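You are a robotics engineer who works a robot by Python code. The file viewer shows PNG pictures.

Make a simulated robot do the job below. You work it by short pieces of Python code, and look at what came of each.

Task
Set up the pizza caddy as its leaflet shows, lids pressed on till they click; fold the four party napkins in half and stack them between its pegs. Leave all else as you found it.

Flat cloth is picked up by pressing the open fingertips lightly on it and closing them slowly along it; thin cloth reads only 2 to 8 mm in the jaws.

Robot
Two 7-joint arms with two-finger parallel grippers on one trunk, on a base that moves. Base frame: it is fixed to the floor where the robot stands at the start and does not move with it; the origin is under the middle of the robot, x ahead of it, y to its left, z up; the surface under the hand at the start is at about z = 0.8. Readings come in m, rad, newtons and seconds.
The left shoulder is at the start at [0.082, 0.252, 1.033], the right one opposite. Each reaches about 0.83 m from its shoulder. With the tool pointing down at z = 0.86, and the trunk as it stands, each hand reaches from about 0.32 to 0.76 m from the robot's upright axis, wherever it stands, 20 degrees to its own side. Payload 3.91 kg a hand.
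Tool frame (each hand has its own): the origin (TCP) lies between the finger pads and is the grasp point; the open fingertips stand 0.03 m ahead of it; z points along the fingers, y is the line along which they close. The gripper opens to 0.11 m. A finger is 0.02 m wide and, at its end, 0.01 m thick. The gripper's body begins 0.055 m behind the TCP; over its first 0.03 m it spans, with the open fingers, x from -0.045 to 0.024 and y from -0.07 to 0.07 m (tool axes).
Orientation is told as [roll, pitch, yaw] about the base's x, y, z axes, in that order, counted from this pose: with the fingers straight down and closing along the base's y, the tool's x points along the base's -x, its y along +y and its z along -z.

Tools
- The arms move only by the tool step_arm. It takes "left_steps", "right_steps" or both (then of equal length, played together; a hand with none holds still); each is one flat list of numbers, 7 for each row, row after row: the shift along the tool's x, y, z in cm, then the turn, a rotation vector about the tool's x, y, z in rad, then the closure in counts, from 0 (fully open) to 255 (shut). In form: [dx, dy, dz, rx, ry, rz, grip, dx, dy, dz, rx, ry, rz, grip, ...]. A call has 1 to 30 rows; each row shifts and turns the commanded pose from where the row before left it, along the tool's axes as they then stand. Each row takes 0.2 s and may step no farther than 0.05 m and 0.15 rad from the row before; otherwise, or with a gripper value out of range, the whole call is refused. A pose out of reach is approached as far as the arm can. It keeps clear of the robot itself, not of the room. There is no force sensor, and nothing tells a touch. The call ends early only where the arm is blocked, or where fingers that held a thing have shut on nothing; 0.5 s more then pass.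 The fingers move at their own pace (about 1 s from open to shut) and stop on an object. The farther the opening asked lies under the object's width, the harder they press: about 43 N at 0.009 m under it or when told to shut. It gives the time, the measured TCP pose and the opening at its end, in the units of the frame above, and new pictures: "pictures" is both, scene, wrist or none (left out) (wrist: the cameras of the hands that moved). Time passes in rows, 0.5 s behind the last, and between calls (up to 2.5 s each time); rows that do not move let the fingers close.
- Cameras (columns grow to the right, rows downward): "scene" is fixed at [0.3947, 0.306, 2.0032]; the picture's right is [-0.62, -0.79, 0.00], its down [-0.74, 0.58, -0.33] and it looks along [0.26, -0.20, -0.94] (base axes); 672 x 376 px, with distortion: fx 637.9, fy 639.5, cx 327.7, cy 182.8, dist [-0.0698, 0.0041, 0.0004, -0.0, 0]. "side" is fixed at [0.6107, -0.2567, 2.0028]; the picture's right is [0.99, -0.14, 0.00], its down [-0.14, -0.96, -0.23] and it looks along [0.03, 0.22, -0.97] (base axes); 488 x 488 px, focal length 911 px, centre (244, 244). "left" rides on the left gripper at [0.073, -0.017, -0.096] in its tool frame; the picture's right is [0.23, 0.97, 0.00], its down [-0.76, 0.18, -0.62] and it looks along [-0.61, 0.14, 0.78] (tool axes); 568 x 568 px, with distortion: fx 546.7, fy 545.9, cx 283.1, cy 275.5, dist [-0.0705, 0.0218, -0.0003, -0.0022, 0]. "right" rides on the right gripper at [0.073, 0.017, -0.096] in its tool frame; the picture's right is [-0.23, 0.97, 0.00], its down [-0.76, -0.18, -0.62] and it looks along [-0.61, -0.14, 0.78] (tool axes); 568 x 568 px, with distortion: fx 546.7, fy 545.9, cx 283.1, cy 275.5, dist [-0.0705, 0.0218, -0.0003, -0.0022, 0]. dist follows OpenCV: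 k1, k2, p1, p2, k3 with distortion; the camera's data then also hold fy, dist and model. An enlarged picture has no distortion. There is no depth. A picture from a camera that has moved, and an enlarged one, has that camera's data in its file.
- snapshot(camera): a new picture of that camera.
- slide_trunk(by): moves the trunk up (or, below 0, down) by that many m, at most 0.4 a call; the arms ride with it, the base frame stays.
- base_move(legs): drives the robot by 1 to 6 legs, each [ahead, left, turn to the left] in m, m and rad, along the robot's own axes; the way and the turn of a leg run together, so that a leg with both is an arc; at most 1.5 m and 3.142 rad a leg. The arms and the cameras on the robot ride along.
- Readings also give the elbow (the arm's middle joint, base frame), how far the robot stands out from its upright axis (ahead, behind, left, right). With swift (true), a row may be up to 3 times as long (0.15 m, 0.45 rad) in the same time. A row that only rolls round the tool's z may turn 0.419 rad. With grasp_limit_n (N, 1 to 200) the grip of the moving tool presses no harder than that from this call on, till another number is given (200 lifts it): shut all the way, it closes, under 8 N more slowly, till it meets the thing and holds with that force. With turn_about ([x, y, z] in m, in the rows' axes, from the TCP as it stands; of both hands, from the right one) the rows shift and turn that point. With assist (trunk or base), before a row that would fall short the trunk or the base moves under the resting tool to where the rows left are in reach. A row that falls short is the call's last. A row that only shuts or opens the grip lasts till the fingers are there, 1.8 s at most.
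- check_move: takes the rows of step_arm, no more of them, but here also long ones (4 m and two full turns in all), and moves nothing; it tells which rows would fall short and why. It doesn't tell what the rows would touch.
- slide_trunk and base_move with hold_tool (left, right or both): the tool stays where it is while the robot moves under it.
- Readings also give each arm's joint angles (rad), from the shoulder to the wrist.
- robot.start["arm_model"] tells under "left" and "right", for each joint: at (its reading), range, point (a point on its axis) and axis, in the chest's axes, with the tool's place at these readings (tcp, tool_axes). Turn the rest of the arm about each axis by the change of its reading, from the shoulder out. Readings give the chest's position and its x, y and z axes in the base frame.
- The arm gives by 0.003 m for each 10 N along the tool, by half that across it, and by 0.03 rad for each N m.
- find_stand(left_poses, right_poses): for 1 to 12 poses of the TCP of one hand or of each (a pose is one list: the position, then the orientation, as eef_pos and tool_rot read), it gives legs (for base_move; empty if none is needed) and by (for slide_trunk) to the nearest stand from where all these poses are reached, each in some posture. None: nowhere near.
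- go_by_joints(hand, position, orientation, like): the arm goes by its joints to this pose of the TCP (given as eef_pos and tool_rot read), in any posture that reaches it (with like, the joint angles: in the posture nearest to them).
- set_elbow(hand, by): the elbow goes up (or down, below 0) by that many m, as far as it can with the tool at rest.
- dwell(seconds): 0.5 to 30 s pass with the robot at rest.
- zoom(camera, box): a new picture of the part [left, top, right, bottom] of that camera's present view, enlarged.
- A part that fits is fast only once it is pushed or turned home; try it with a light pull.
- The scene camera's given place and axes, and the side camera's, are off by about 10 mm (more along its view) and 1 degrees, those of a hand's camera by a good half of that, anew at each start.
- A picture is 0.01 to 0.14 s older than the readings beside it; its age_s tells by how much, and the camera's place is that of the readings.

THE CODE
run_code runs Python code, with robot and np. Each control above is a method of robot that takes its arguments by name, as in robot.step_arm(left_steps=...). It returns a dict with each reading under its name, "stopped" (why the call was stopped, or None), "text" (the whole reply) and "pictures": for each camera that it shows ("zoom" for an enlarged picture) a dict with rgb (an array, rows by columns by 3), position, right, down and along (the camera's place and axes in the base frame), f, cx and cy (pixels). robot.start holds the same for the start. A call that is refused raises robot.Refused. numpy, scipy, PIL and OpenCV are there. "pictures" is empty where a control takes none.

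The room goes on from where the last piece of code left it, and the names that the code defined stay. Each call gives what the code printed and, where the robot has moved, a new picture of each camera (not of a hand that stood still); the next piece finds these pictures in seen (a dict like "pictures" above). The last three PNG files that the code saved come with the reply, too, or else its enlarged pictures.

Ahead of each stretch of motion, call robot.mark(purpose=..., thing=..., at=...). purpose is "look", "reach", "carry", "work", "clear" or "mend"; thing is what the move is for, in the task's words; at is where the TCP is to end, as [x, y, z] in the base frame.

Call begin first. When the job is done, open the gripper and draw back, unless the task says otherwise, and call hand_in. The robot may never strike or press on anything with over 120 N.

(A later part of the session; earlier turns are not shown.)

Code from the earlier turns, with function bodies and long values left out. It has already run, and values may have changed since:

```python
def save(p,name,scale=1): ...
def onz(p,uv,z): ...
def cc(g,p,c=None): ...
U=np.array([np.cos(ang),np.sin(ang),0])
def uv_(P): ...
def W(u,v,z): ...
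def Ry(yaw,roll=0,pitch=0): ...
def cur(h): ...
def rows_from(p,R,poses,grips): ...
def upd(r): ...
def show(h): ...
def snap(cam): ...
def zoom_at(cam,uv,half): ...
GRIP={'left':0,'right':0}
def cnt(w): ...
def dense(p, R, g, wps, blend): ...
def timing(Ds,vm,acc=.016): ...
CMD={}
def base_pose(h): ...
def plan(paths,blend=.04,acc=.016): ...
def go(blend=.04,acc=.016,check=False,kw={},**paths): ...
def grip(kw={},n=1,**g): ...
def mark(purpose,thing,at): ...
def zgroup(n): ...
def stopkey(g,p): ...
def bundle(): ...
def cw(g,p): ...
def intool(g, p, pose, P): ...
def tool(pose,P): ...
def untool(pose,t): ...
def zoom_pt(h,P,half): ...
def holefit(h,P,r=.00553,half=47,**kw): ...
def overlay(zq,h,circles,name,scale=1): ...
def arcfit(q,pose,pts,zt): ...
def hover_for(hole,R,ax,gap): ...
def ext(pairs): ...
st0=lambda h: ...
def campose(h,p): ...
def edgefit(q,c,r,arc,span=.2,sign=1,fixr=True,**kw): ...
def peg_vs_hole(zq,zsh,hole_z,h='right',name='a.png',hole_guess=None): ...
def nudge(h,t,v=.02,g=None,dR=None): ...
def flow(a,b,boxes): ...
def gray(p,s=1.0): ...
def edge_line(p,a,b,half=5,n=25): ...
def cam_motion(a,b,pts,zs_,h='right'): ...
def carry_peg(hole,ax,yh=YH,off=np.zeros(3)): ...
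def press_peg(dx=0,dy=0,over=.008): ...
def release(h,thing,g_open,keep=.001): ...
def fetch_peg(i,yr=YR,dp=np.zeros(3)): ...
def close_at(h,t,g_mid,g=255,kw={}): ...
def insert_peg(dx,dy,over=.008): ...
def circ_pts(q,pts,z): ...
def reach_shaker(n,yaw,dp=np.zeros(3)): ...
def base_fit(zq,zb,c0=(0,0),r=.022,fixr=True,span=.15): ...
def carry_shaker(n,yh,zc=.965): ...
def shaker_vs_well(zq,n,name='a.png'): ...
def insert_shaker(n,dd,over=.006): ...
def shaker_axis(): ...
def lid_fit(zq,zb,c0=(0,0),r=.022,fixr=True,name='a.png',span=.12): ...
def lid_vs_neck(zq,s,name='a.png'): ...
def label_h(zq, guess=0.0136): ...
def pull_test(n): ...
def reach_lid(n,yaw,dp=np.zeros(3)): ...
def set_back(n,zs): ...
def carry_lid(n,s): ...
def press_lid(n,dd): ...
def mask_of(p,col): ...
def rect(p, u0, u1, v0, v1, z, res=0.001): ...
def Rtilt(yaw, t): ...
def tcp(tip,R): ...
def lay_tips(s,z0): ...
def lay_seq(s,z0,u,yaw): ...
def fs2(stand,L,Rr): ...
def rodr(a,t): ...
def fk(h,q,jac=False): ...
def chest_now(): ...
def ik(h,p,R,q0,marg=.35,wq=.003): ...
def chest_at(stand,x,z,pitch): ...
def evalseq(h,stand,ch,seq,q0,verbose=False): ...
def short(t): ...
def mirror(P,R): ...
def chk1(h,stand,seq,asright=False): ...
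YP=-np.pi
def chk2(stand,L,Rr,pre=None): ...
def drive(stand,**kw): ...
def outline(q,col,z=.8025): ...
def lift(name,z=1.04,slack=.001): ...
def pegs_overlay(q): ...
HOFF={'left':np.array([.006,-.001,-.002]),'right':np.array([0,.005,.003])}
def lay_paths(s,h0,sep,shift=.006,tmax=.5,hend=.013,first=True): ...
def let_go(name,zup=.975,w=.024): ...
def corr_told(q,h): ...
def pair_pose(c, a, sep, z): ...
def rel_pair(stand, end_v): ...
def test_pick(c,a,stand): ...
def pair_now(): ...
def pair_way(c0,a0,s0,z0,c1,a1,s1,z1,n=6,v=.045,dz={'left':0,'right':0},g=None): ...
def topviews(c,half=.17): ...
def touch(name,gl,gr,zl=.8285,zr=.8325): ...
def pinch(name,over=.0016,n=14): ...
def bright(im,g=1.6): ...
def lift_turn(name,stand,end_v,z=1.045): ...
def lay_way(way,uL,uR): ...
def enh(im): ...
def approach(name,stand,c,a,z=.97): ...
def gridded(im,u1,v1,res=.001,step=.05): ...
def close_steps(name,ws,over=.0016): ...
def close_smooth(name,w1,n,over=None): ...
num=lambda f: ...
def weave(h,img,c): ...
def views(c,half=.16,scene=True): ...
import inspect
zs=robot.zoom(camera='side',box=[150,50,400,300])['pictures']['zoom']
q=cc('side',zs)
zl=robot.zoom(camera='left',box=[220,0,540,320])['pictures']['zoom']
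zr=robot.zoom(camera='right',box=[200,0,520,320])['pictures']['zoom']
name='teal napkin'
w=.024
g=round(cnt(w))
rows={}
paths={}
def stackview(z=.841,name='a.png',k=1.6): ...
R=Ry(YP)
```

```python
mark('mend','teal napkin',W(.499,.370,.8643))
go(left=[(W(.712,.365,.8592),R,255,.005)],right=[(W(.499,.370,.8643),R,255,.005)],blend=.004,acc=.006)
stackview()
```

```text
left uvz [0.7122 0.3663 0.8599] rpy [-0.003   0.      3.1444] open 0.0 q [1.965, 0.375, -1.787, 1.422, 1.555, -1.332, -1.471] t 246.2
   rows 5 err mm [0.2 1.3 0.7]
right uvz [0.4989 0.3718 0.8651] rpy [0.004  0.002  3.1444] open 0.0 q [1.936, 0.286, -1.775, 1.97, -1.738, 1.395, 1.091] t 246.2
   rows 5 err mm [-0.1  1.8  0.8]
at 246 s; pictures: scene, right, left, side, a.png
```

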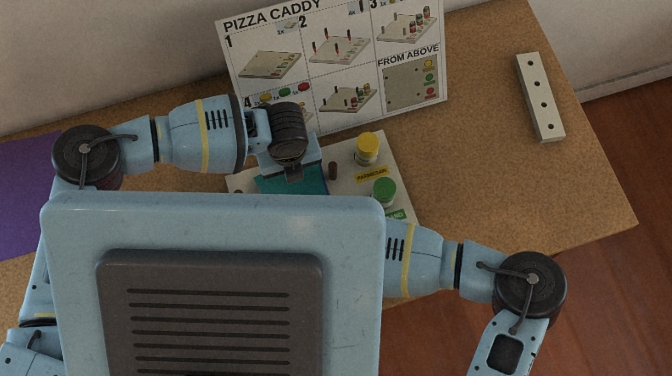

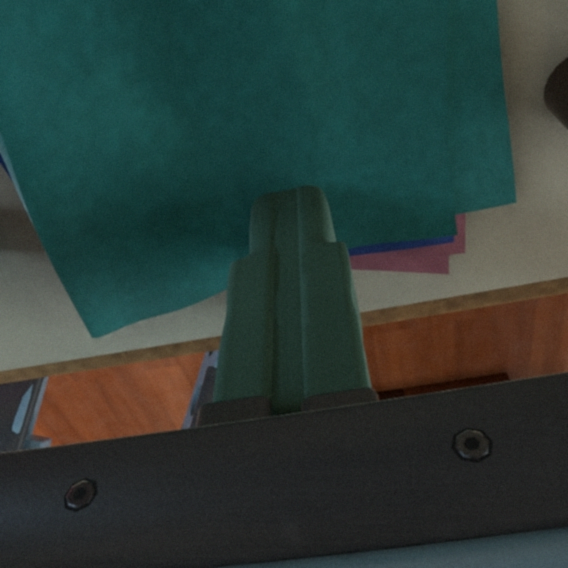

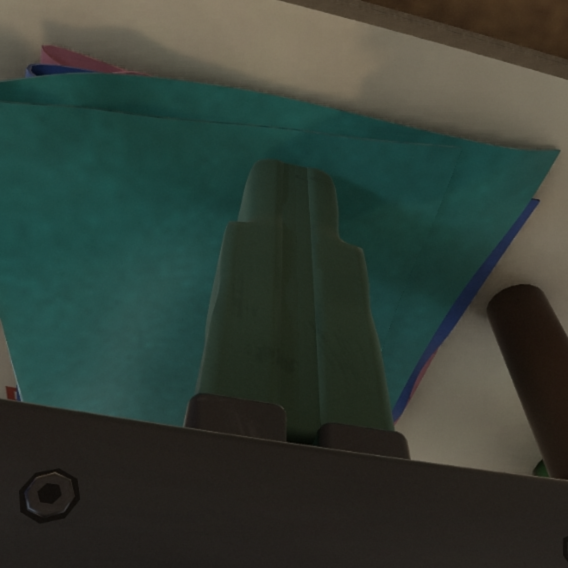

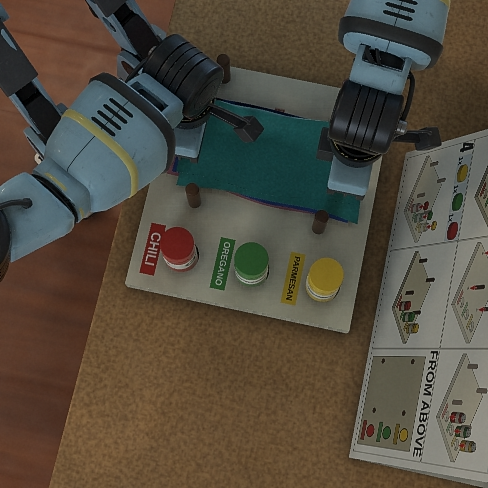

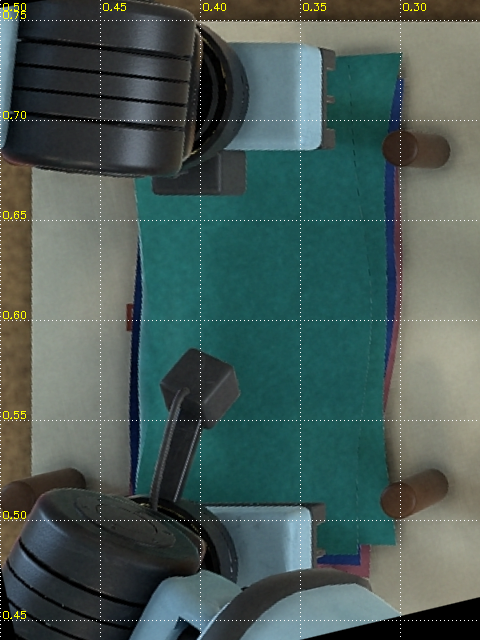

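```python
def handview(zz=None,name='b.png',k=2.0,res=.00025):
    out=[]
    for h,(u0,u1) in(('left',(.665,.765)),('right',(.465,.565))):
        q=cc(h,snap(h)); z=.8287+.004+HOFF[h][2] if zz is None else zz[h]
        out.append(gridded(rect(q,u0,u1,.28,.42,z,res),u1,.42,res,.02))
    save(bright(np.hstack(out),k),name)
handview()
for h in('left','right'): print(uv_(cur(h)[0]))
```

```text
[0.7122 0.3663 0.8599]
[0.4989 0.3718 0.8651]
at 246 s; pictures: b.png
```

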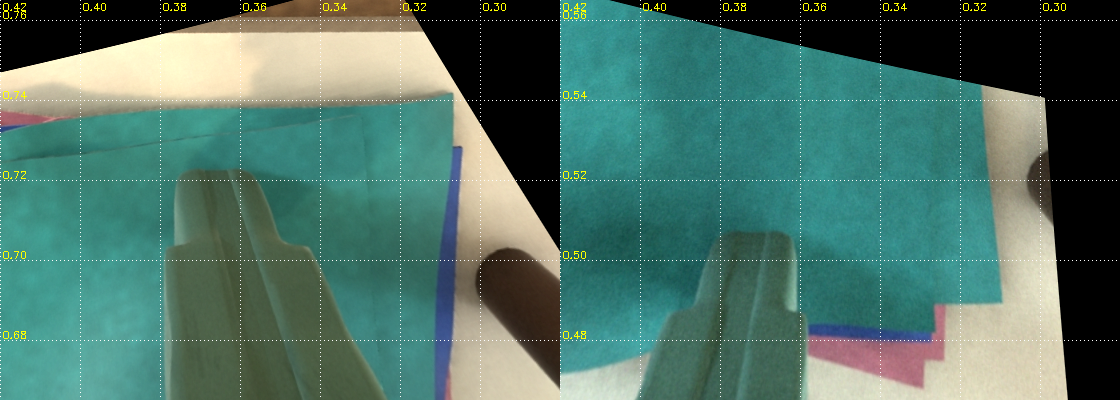

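```python
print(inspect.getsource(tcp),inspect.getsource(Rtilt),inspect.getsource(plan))
RL,RR=Rtilt(YP,-.06),Rtilt(YP,-.088)
mark('mend','teal napkin',W(.499,.384,.8643))
go(left=[(W(.712,.3865,.8592),R,255,.006)],right=[(W(.499,.3845,.8643),R,255,.006)],blend=.004,acc=.006)
mark('mend','teal napkin',tcp(W(.502,.348,.850),RR))
go(left=[(W(.712,.3865,.880),R,255,.012),(tcp(W(.720,.359,.847),RL),RL,cnt(.036),.014)],right=[(W(.499,.3845,.885),R,255,.012),(tcp(W(.502,.348,.852),RR),RR,cnt(.032),.014)],blend=.006,acc=.01)
def handview(dz=.006,name='b.png',k=2.0,res=.00025,v1=.43):
    out=[]
    for h,(u0,u1) in(('left',(.665,.765)),('right',(.465,.565))):
        q=cc(h,snap(h)); z=.8287+dz+HOFF[h][2]
        out.append(gridded(rect(q,u0,u1,v1-.14,v1,z,res),u1,v1,res,.02))
    save(bright(np.hstack(out),k),name)
stackview(); handview()
```

```text
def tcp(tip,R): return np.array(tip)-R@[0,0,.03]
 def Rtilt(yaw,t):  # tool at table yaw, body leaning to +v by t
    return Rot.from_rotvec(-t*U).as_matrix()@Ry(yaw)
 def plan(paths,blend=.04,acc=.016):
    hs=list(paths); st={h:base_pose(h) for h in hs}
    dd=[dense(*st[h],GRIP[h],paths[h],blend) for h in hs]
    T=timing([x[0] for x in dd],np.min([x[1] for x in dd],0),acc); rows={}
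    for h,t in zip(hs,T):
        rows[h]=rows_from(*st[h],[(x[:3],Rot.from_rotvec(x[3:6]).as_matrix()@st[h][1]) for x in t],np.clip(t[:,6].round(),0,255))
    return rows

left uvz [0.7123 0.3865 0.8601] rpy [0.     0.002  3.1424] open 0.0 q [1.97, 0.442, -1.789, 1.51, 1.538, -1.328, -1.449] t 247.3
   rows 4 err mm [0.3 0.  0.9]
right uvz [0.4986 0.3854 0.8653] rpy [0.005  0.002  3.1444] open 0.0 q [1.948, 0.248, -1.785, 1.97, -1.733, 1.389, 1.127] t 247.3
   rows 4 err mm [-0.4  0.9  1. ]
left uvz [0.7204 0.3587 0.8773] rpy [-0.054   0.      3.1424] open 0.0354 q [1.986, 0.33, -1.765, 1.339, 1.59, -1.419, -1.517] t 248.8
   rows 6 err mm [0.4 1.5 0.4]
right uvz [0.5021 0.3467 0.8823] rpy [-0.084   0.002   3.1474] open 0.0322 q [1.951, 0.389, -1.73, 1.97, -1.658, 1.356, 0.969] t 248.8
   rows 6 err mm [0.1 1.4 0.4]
at 249 s; pictures: scene, right, left, side, a.png, b.png
```

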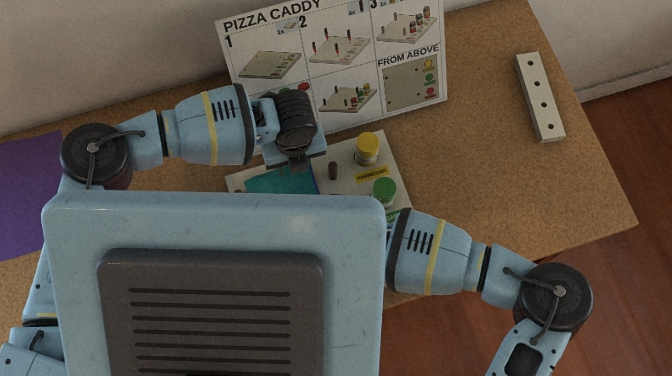

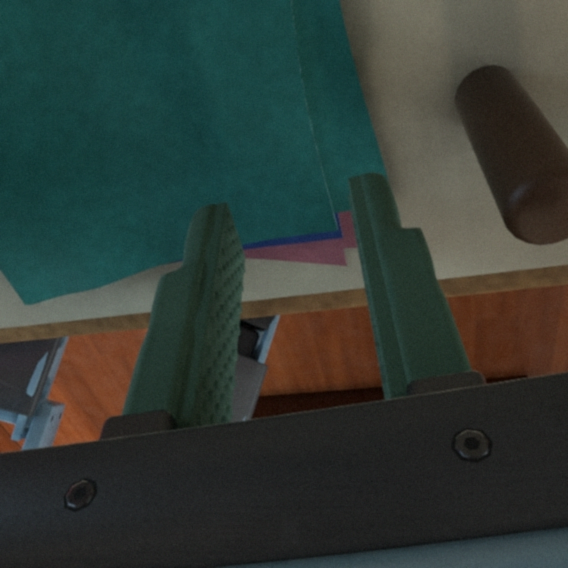

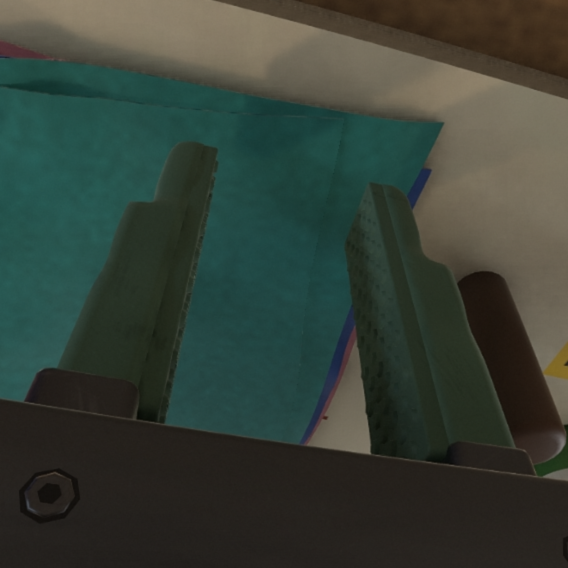

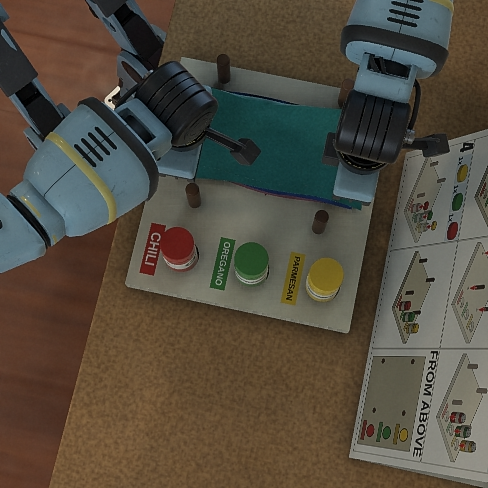

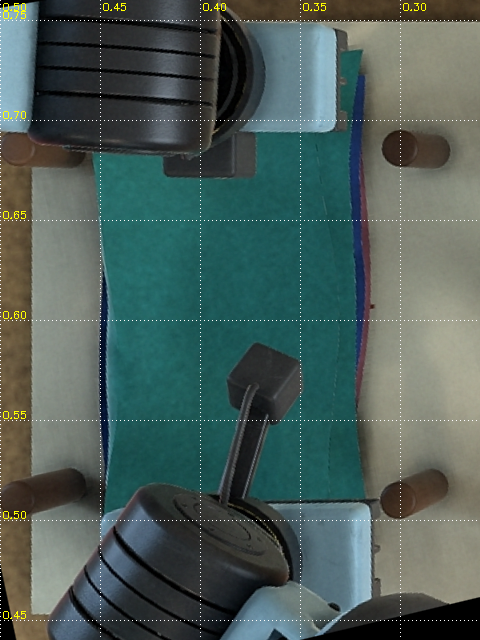

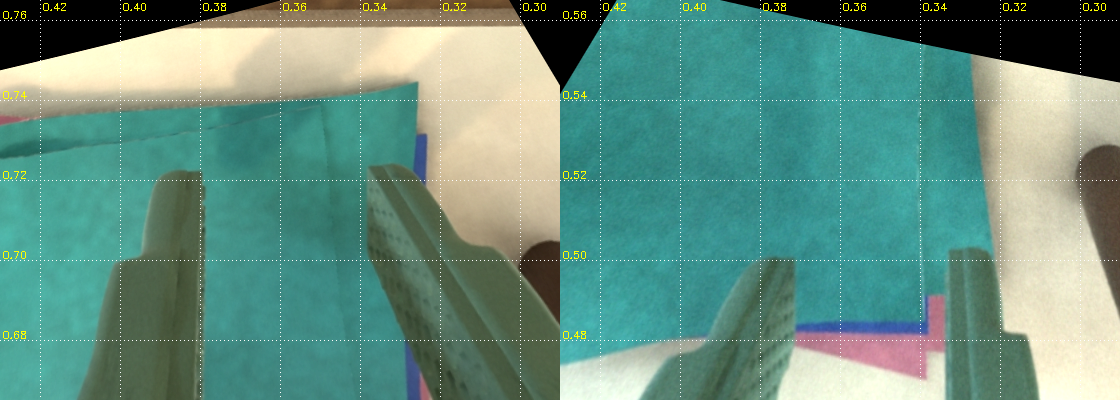

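```python
pL,pR=tcp(W(.720,.3527,.8255),RL),tcp(W(.4995,.344,.830),RR)
mark('mend','teal napkin',pR)
go(left=[(pL+[0,0,.012],RL,None,.01),(pL,RL,None,.006)],right=[(pR+[0,0,.012],RR,None,.01),(pR,RR,None,.006)],blend=.004,acc=.008)
handview(dz=.003)
```

```text
left uvz [0.7203 0.3518 0.8598] rpy [-0.052   0.      3.1444] open 0.0351 q [1.96, 0.295, -1.791, 1.285, 1.585, -1.381, -1.532] t 249.8
   rows 4 err mm [0.3 0.9 4.4]
right uvz [0.4995 0.3421 0.8636] rpy [-0.082   0.004   3.1454] open 0.0322 q [1.915, 0.4, -1.756, 1.958, -1.702, 1.332, 0.956] t 249.8
   rows 4 err mm [0.  0.8 3.7]
at 250 s; pictures: scene, right, left, side, b.png
```

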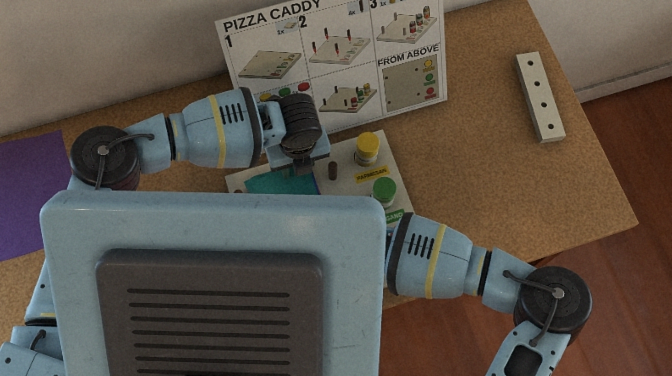

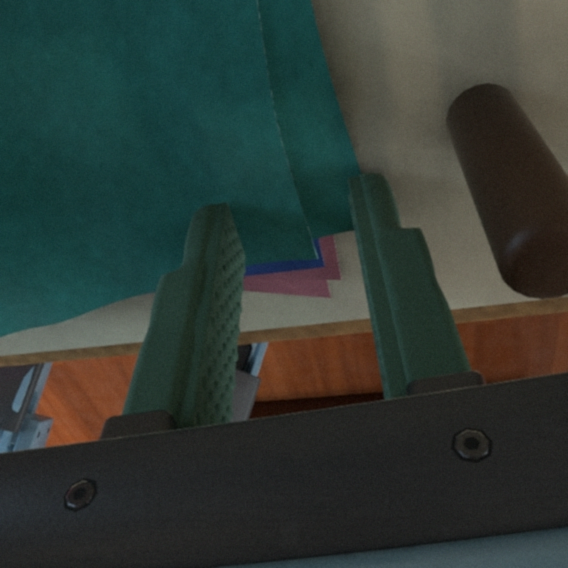

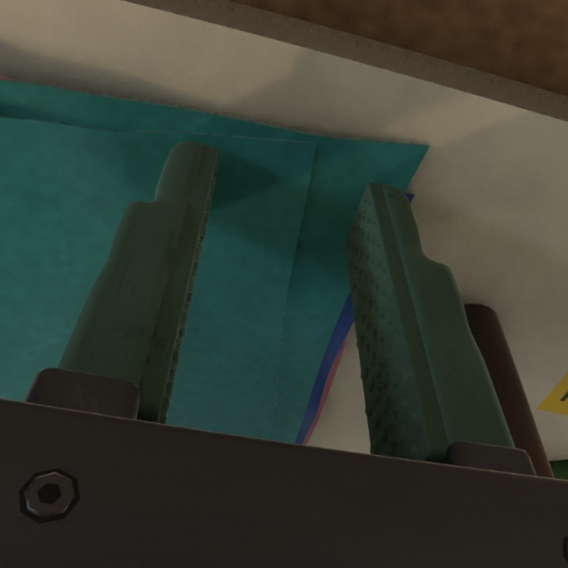

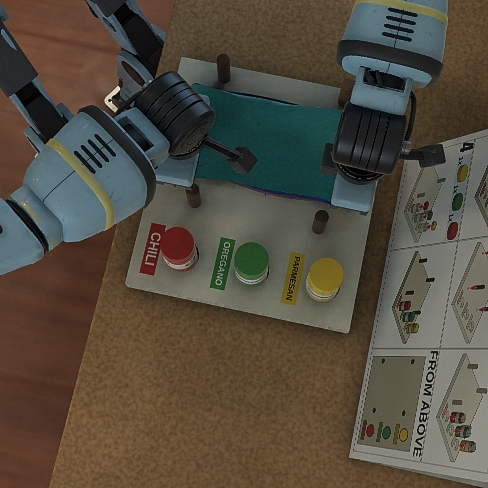

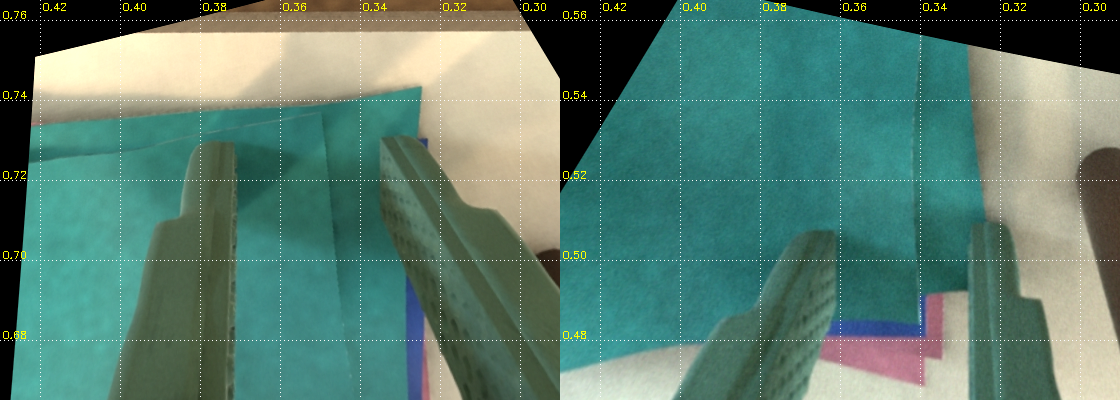

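```python
rows={}
for h,(u,v0,z,t0,t1,dc) in dict(left=(.720,.3527,.8255,-.06,-.08,32),right=(.4995,.344,.830,-.088,-.115,26)).items():
    poses=[];gs=[]
    for f in(.25,.5,.75,1.):
        Rr_=Rtilt(YP,t0+(t1-t0)*f); poses.append((tcp(W(u,v0-f*(dc*.11/255/2+.0005),z),Rr_),Rr_)); gs.append(round(GRIP[h]+dc*f))
    rows[h+'_steps']=rows_from(*CMD[h],poses,np.array(gs,float)); CMD[h]=poses[-1]; GRIP[h]=gs[-1]
print(np.array(rows['left_steps']).reshape(-1,7).round(3))
mark('mend','teal napkin',CMD['right'][0]); r=upd(robot.step_arm(**rows)); show('left'); show('right')
handview(dz=.003)
```

```text
[[ -0.      0.2    -0.011   0.005  -0.     -0.    180.   ]
 [  0.      0.2    -0.012   0.005   0.      0.    188.   ]
 [ -0.      0.2    -0.013   0.005   0.      0.    196.   ]
 [  0.      0.2    -0.014   0.005   0.      0.    204.   ]]
left uvz [0.7202 0.3444 0.8597] rpy [-0.072  -0.003   3.1444] open 0.022 q [1.957, 0.26, -1.787, 1.23, 1.597, -1.403, -1.552] t 251.1
right uvz [0.4996 0.3368 0.8637] rpy [-0.115   0.006   3.1394] open 0.0209 q [1.906, 0.429, -1.744, 1.957, -1.684, 1.312, 0.927] t 251.1
at 251 s; pictures: scene, right, left, side, b.png
```

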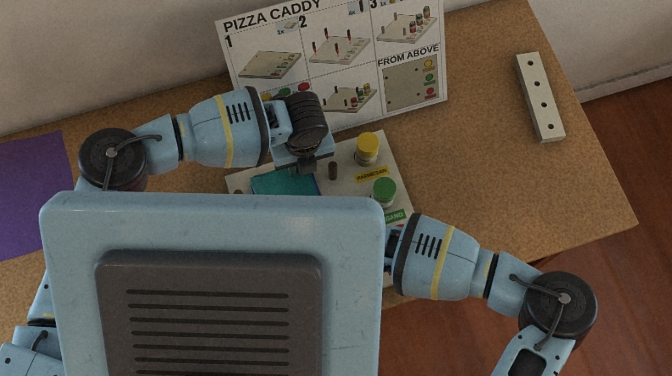

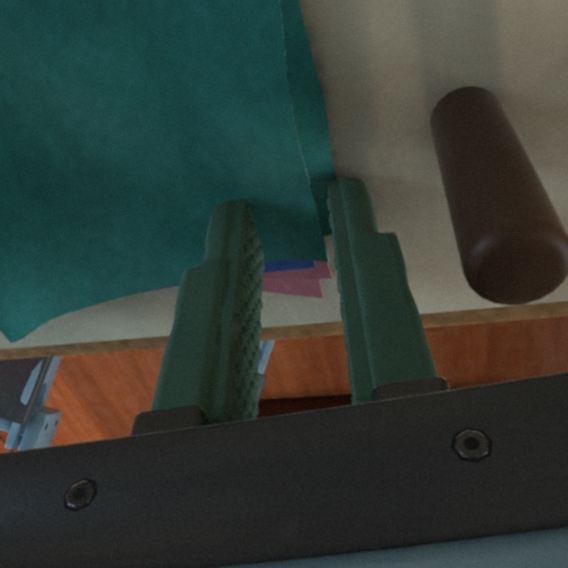

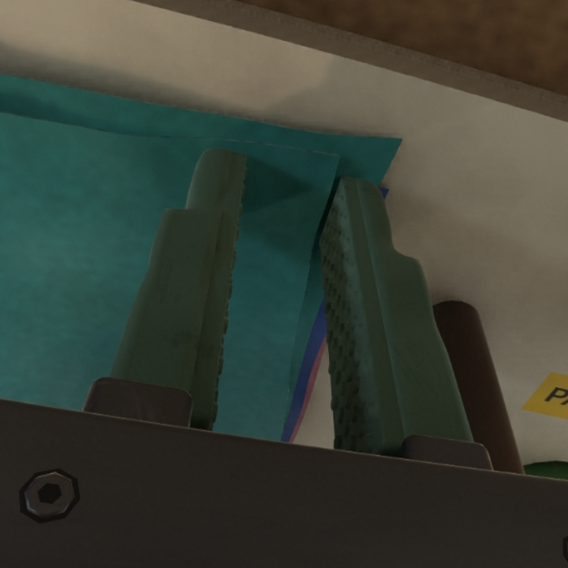

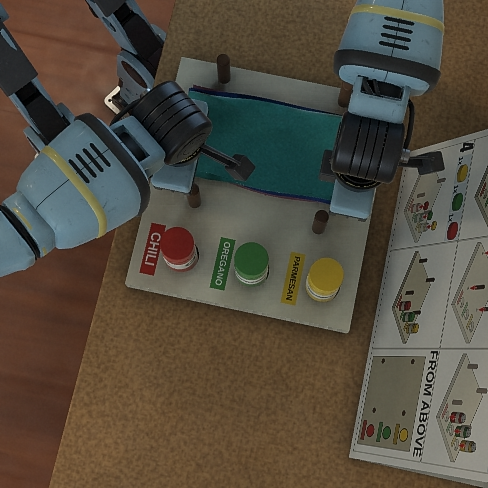

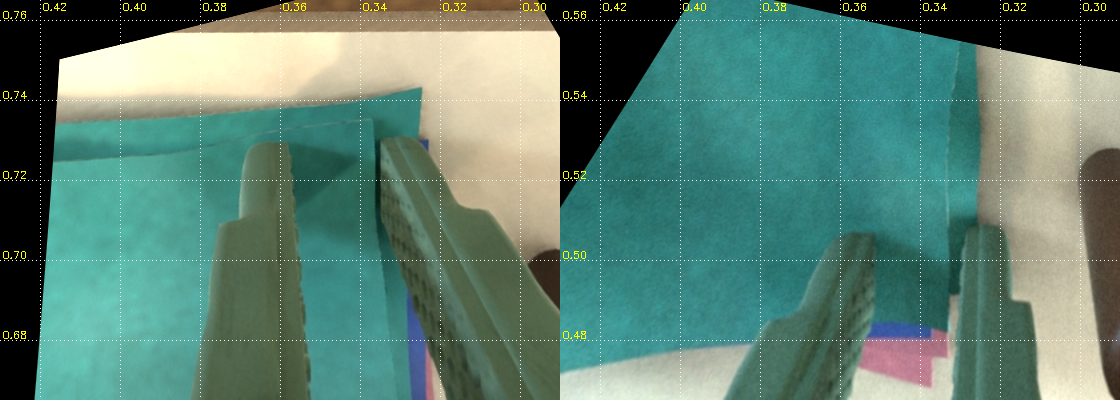

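```python
WOPEN=.06
mark('clear','teal napkin',W(.495,.41,.975))
paths={}
for h,u in(('left',.712),('right',.495)):
    p,R_=CMD[h]
    paths[h]=[(p+[0,0,.022],R_,None,.012),(p+W(0,.012,.06),R_,None,.028),(W(u,.41,.975),Ry(YP),cnt(WOPEN),.04)]
go(blend=.01,acc=.012,**paths)
stackview()
```

```text
left uvz [0.7123 0.4108 0.975 ] rpy [-0.002  -0.004   3.1424] open 0.0603 q [2.149, 0.541, -1.695, 1.641, 1.679, -1.506, -1.436] t 253.3
   rows 8 err mm [0.3 0.8 0. ]
right uvz [0.4948 0.4112 0.9752] rpy [-0.002   0.      3.1404] open 0.0603 q [2.122, 0.206, -1.607, 2.014, -1.485, 1.513, 1.192] t 253.3
   rows 8 err mm [-0.2  1.2  0.2]
at 253 s; pictures: scene, right, left, side, a.png
```

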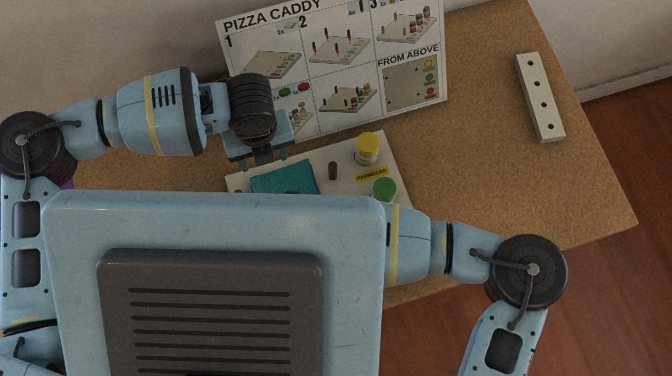

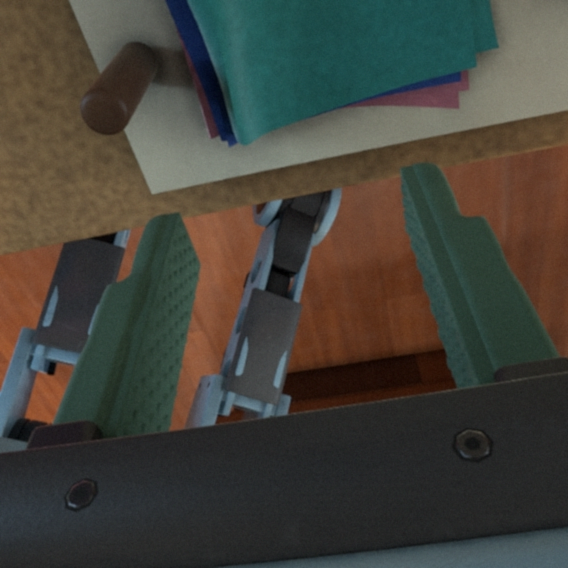

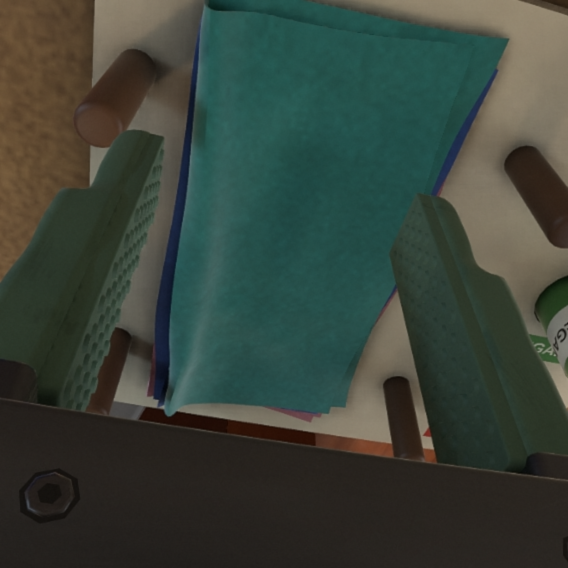

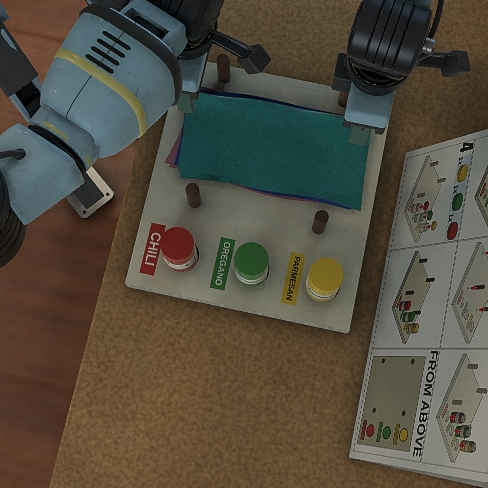

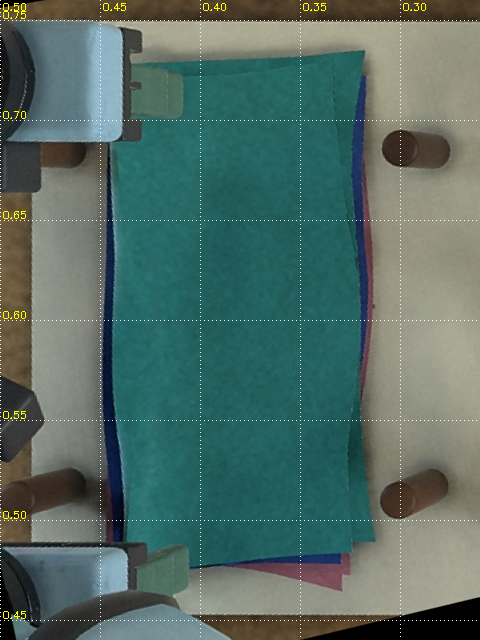

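```python
PURP=(.235,.865,.1); cP=(.846,.917)
approach('purple napkin',PURP,cP,np.pi/2-.02,z=.98)
topviews(cP)
```

```text
STOPPED: stopped in leg 1: the robot was blocked (the scanner: something stands in the base's way); the commanded pose is now the measured one
stand [0.241  0.8346] 0.01
left uvz [0.7667 0.9798 0.9752] rpy [-0.001  -0.004  -2.5176] open 0.0603 q [2.149, 0.539, -1.695, 1.641, 1.679, -1.506, -1.438] t 260.4
right uvz [0.5897 0.8531 0.9748] rpy [-0.002  -0.002  -2.5196] open 0.0603 q [2.122, 0.208, -1.607, 2.014, -1.485, 1.513, 1.192] t 260.4
(10, 'every row is in reach')
left uvz [0.8477 1.026  0.9799] rpy [ 0.     -0.003  -1.5926] open 0.0603 q [2.138, 0.478, -1.703, 1.262, 1.696, -1.525, -0.829] t 263.5
   rows 10 err mm [-0.4  1.  -0.1]
right uvz [0.8436 0.8097 0.9803] rpy [ 0.     -0.004  -1.5946] open 0.0603 q [2.07, 0.11, -1.585, 1.038, -1.527, 1.592, -0.607] t 263.5
   rows 10 err mm [-0.2  0.7  0.3]
at 264 s; pictures: scene, right, left, side, a.png
```

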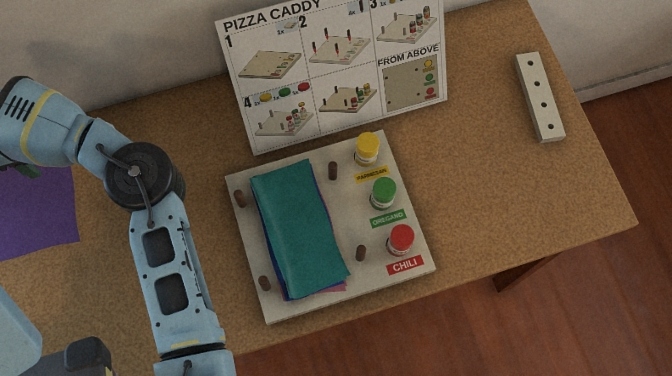

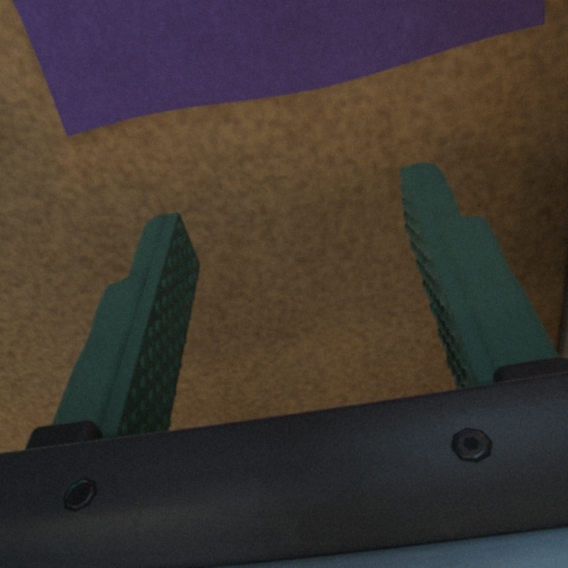

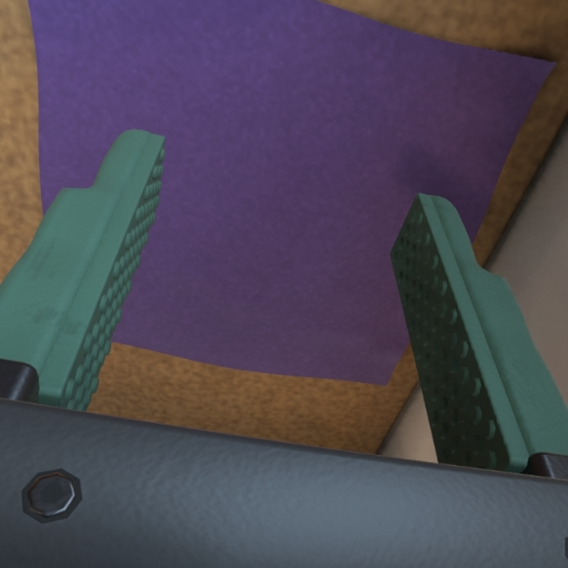

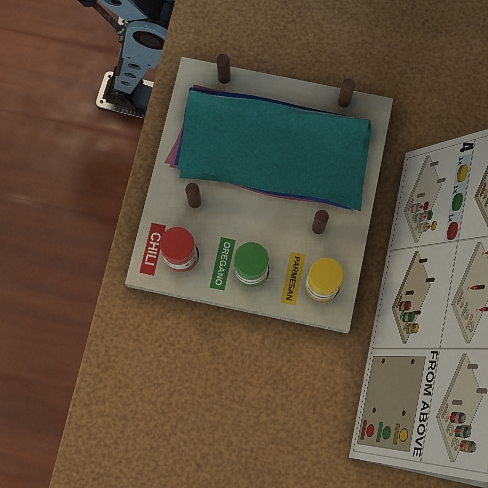

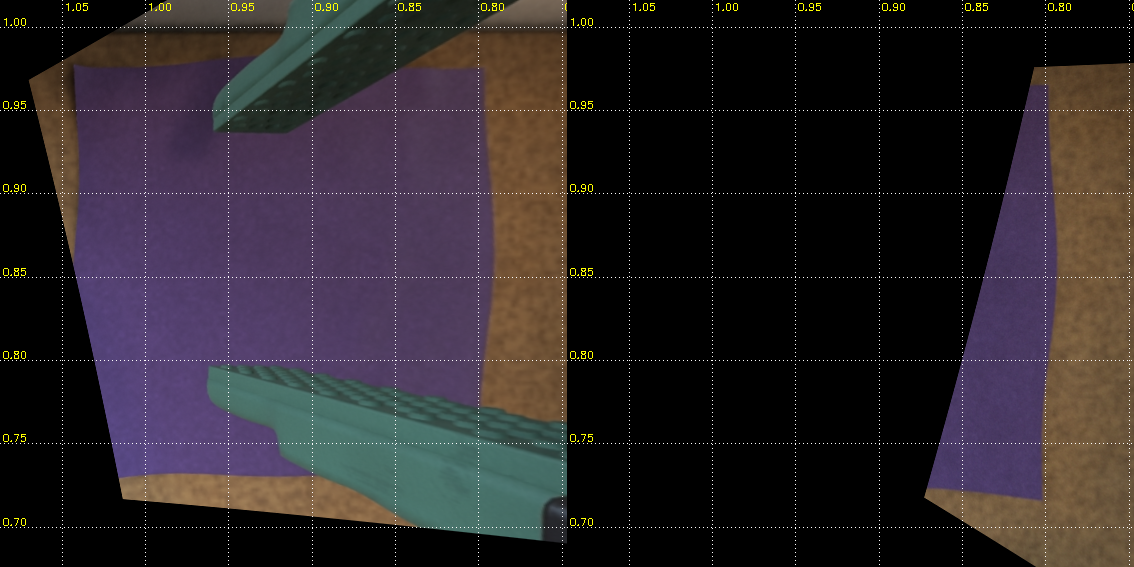

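```python
k=touch('purple napkin',(.850,1.0235),(.8425,.8145)); print(k)
views(cP)
```

```text
left uvz [0.8501 1.0246 0.8307] rpy [ 0.      0.     -1.6026] open 0.0603 q [1.913, 0.421, -1.794, 1.155, 1.588, -1.286, -0.869] t 265.6
   rows 8 err mm [0.1 1.1 2.2]
right uvz [0.8419 0.8145 0.8344] rpy [-0.003   0.005  -1.6086] open 0.0603 q [1.845, 0.061, -1.674, 0.932, -1.641, 1.375, -0.635] t 265.6
   rows 8 err mm [-0.6  0.   1.9]
[np.float64(0.0021999999999999797), np.float64(0.0019000000000000128)]
at 266 s; pictures: scene, right, left, side, a.png
```

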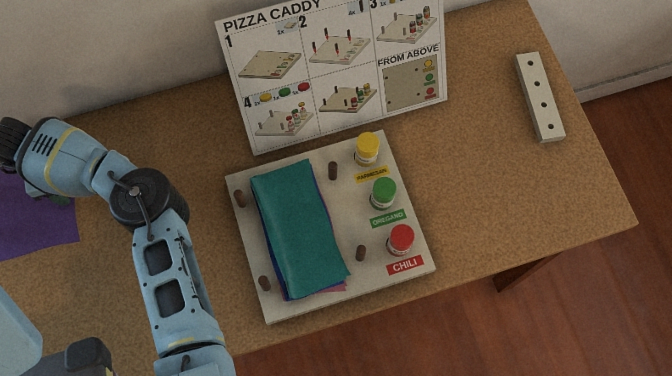

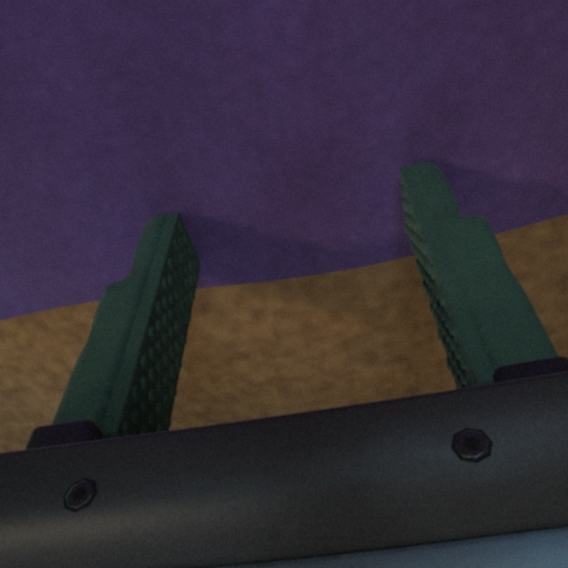

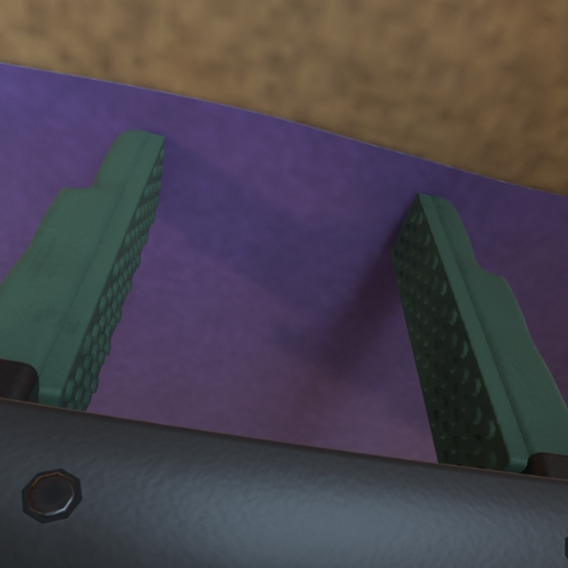

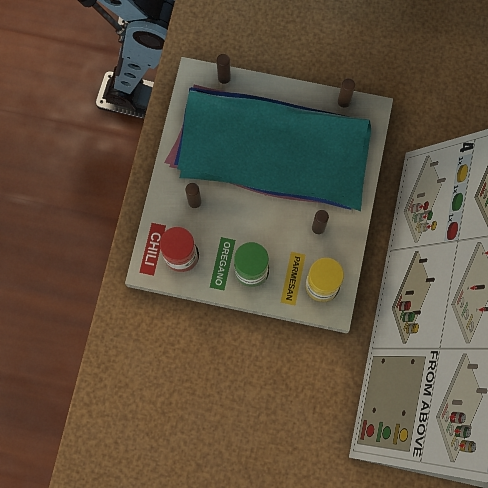

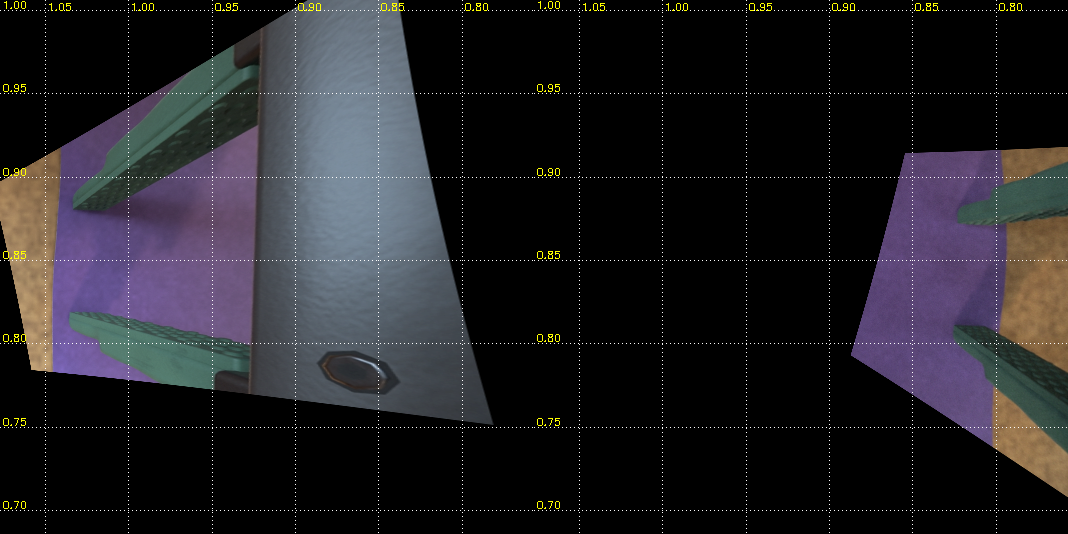

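```python
close_steps('purple napkin',[.056,.052,.047,.042,.036],over=.002)
```

```text
left uvz [0.8489 1.0241 0.8308] rpy [ 0.003   0.005  -1.6046] open 0.036 q [1.915, 0.421, -1.796, 1.162, 1.581, -1.288, -0.862] t 268.4
right uvz [0.8411 0.8154 0.8343] rpy [-0.005  -0.003  -1.6036] open 0.0357 q [1.847, 0.054, -1.676, 0.927, -1.641, 1.381, -0.639] t 268.4
at 268 s; pictures: scene, right, left, side, a.png
```

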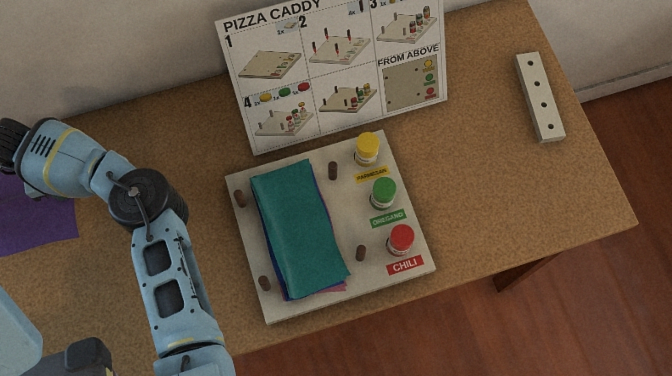

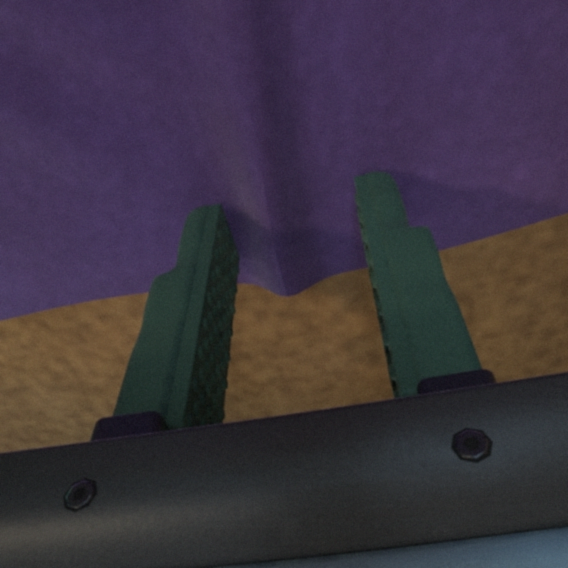

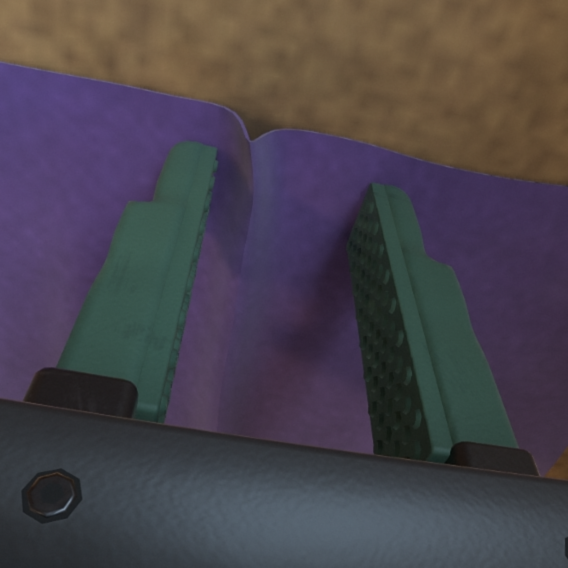

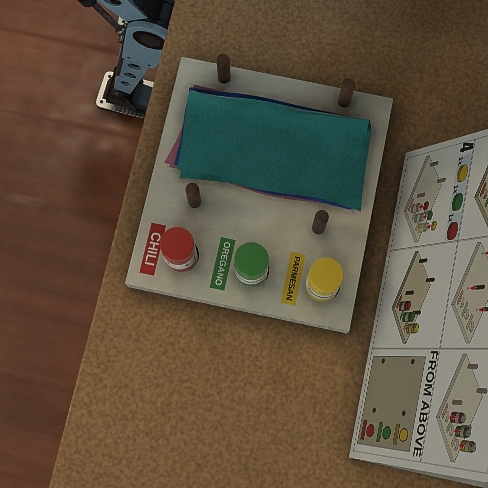

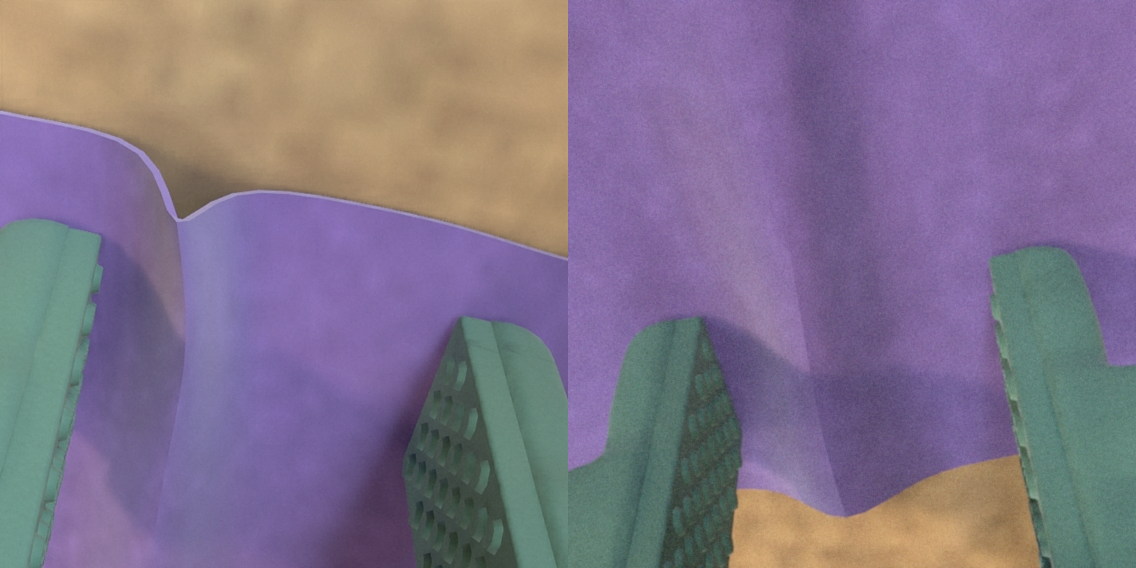

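```python
zs=robot.zoom(camera='scene',box=[0,140,130,270])['pictures']['zoom']; save(enh(zs['rgb']),'a.png')
q=cc('scene',seen['scene'])
for p in[(79,241),(77,237)]: print(uv_(onz(q,p,.802)))
views(cP,half=.16); import shutil; shutil.copy('a.png','b.png'); save(enh(zs['rgb']),'c.png')
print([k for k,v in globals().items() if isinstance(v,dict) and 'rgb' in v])
PR0=seen['right']; PL0=seen['left']; PS0=zs
```

```text
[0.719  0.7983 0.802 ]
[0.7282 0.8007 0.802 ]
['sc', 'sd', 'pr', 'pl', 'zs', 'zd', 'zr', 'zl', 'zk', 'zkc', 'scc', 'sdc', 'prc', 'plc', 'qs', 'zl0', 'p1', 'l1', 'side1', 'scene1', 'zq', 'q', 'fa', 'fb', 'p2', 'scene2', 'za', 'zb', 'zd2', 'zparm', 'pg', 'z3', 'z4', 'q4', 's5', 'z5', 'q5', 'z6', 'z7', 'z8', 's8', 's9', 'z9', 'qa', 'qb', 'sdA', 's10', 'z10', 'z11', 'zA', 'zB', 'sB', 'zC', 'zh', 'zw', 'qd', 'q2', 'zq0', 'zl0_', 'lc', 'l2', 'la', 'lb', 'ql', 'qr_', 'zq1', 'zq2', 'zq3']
at 268 s; pictures: a.png, b.png, c.png
```

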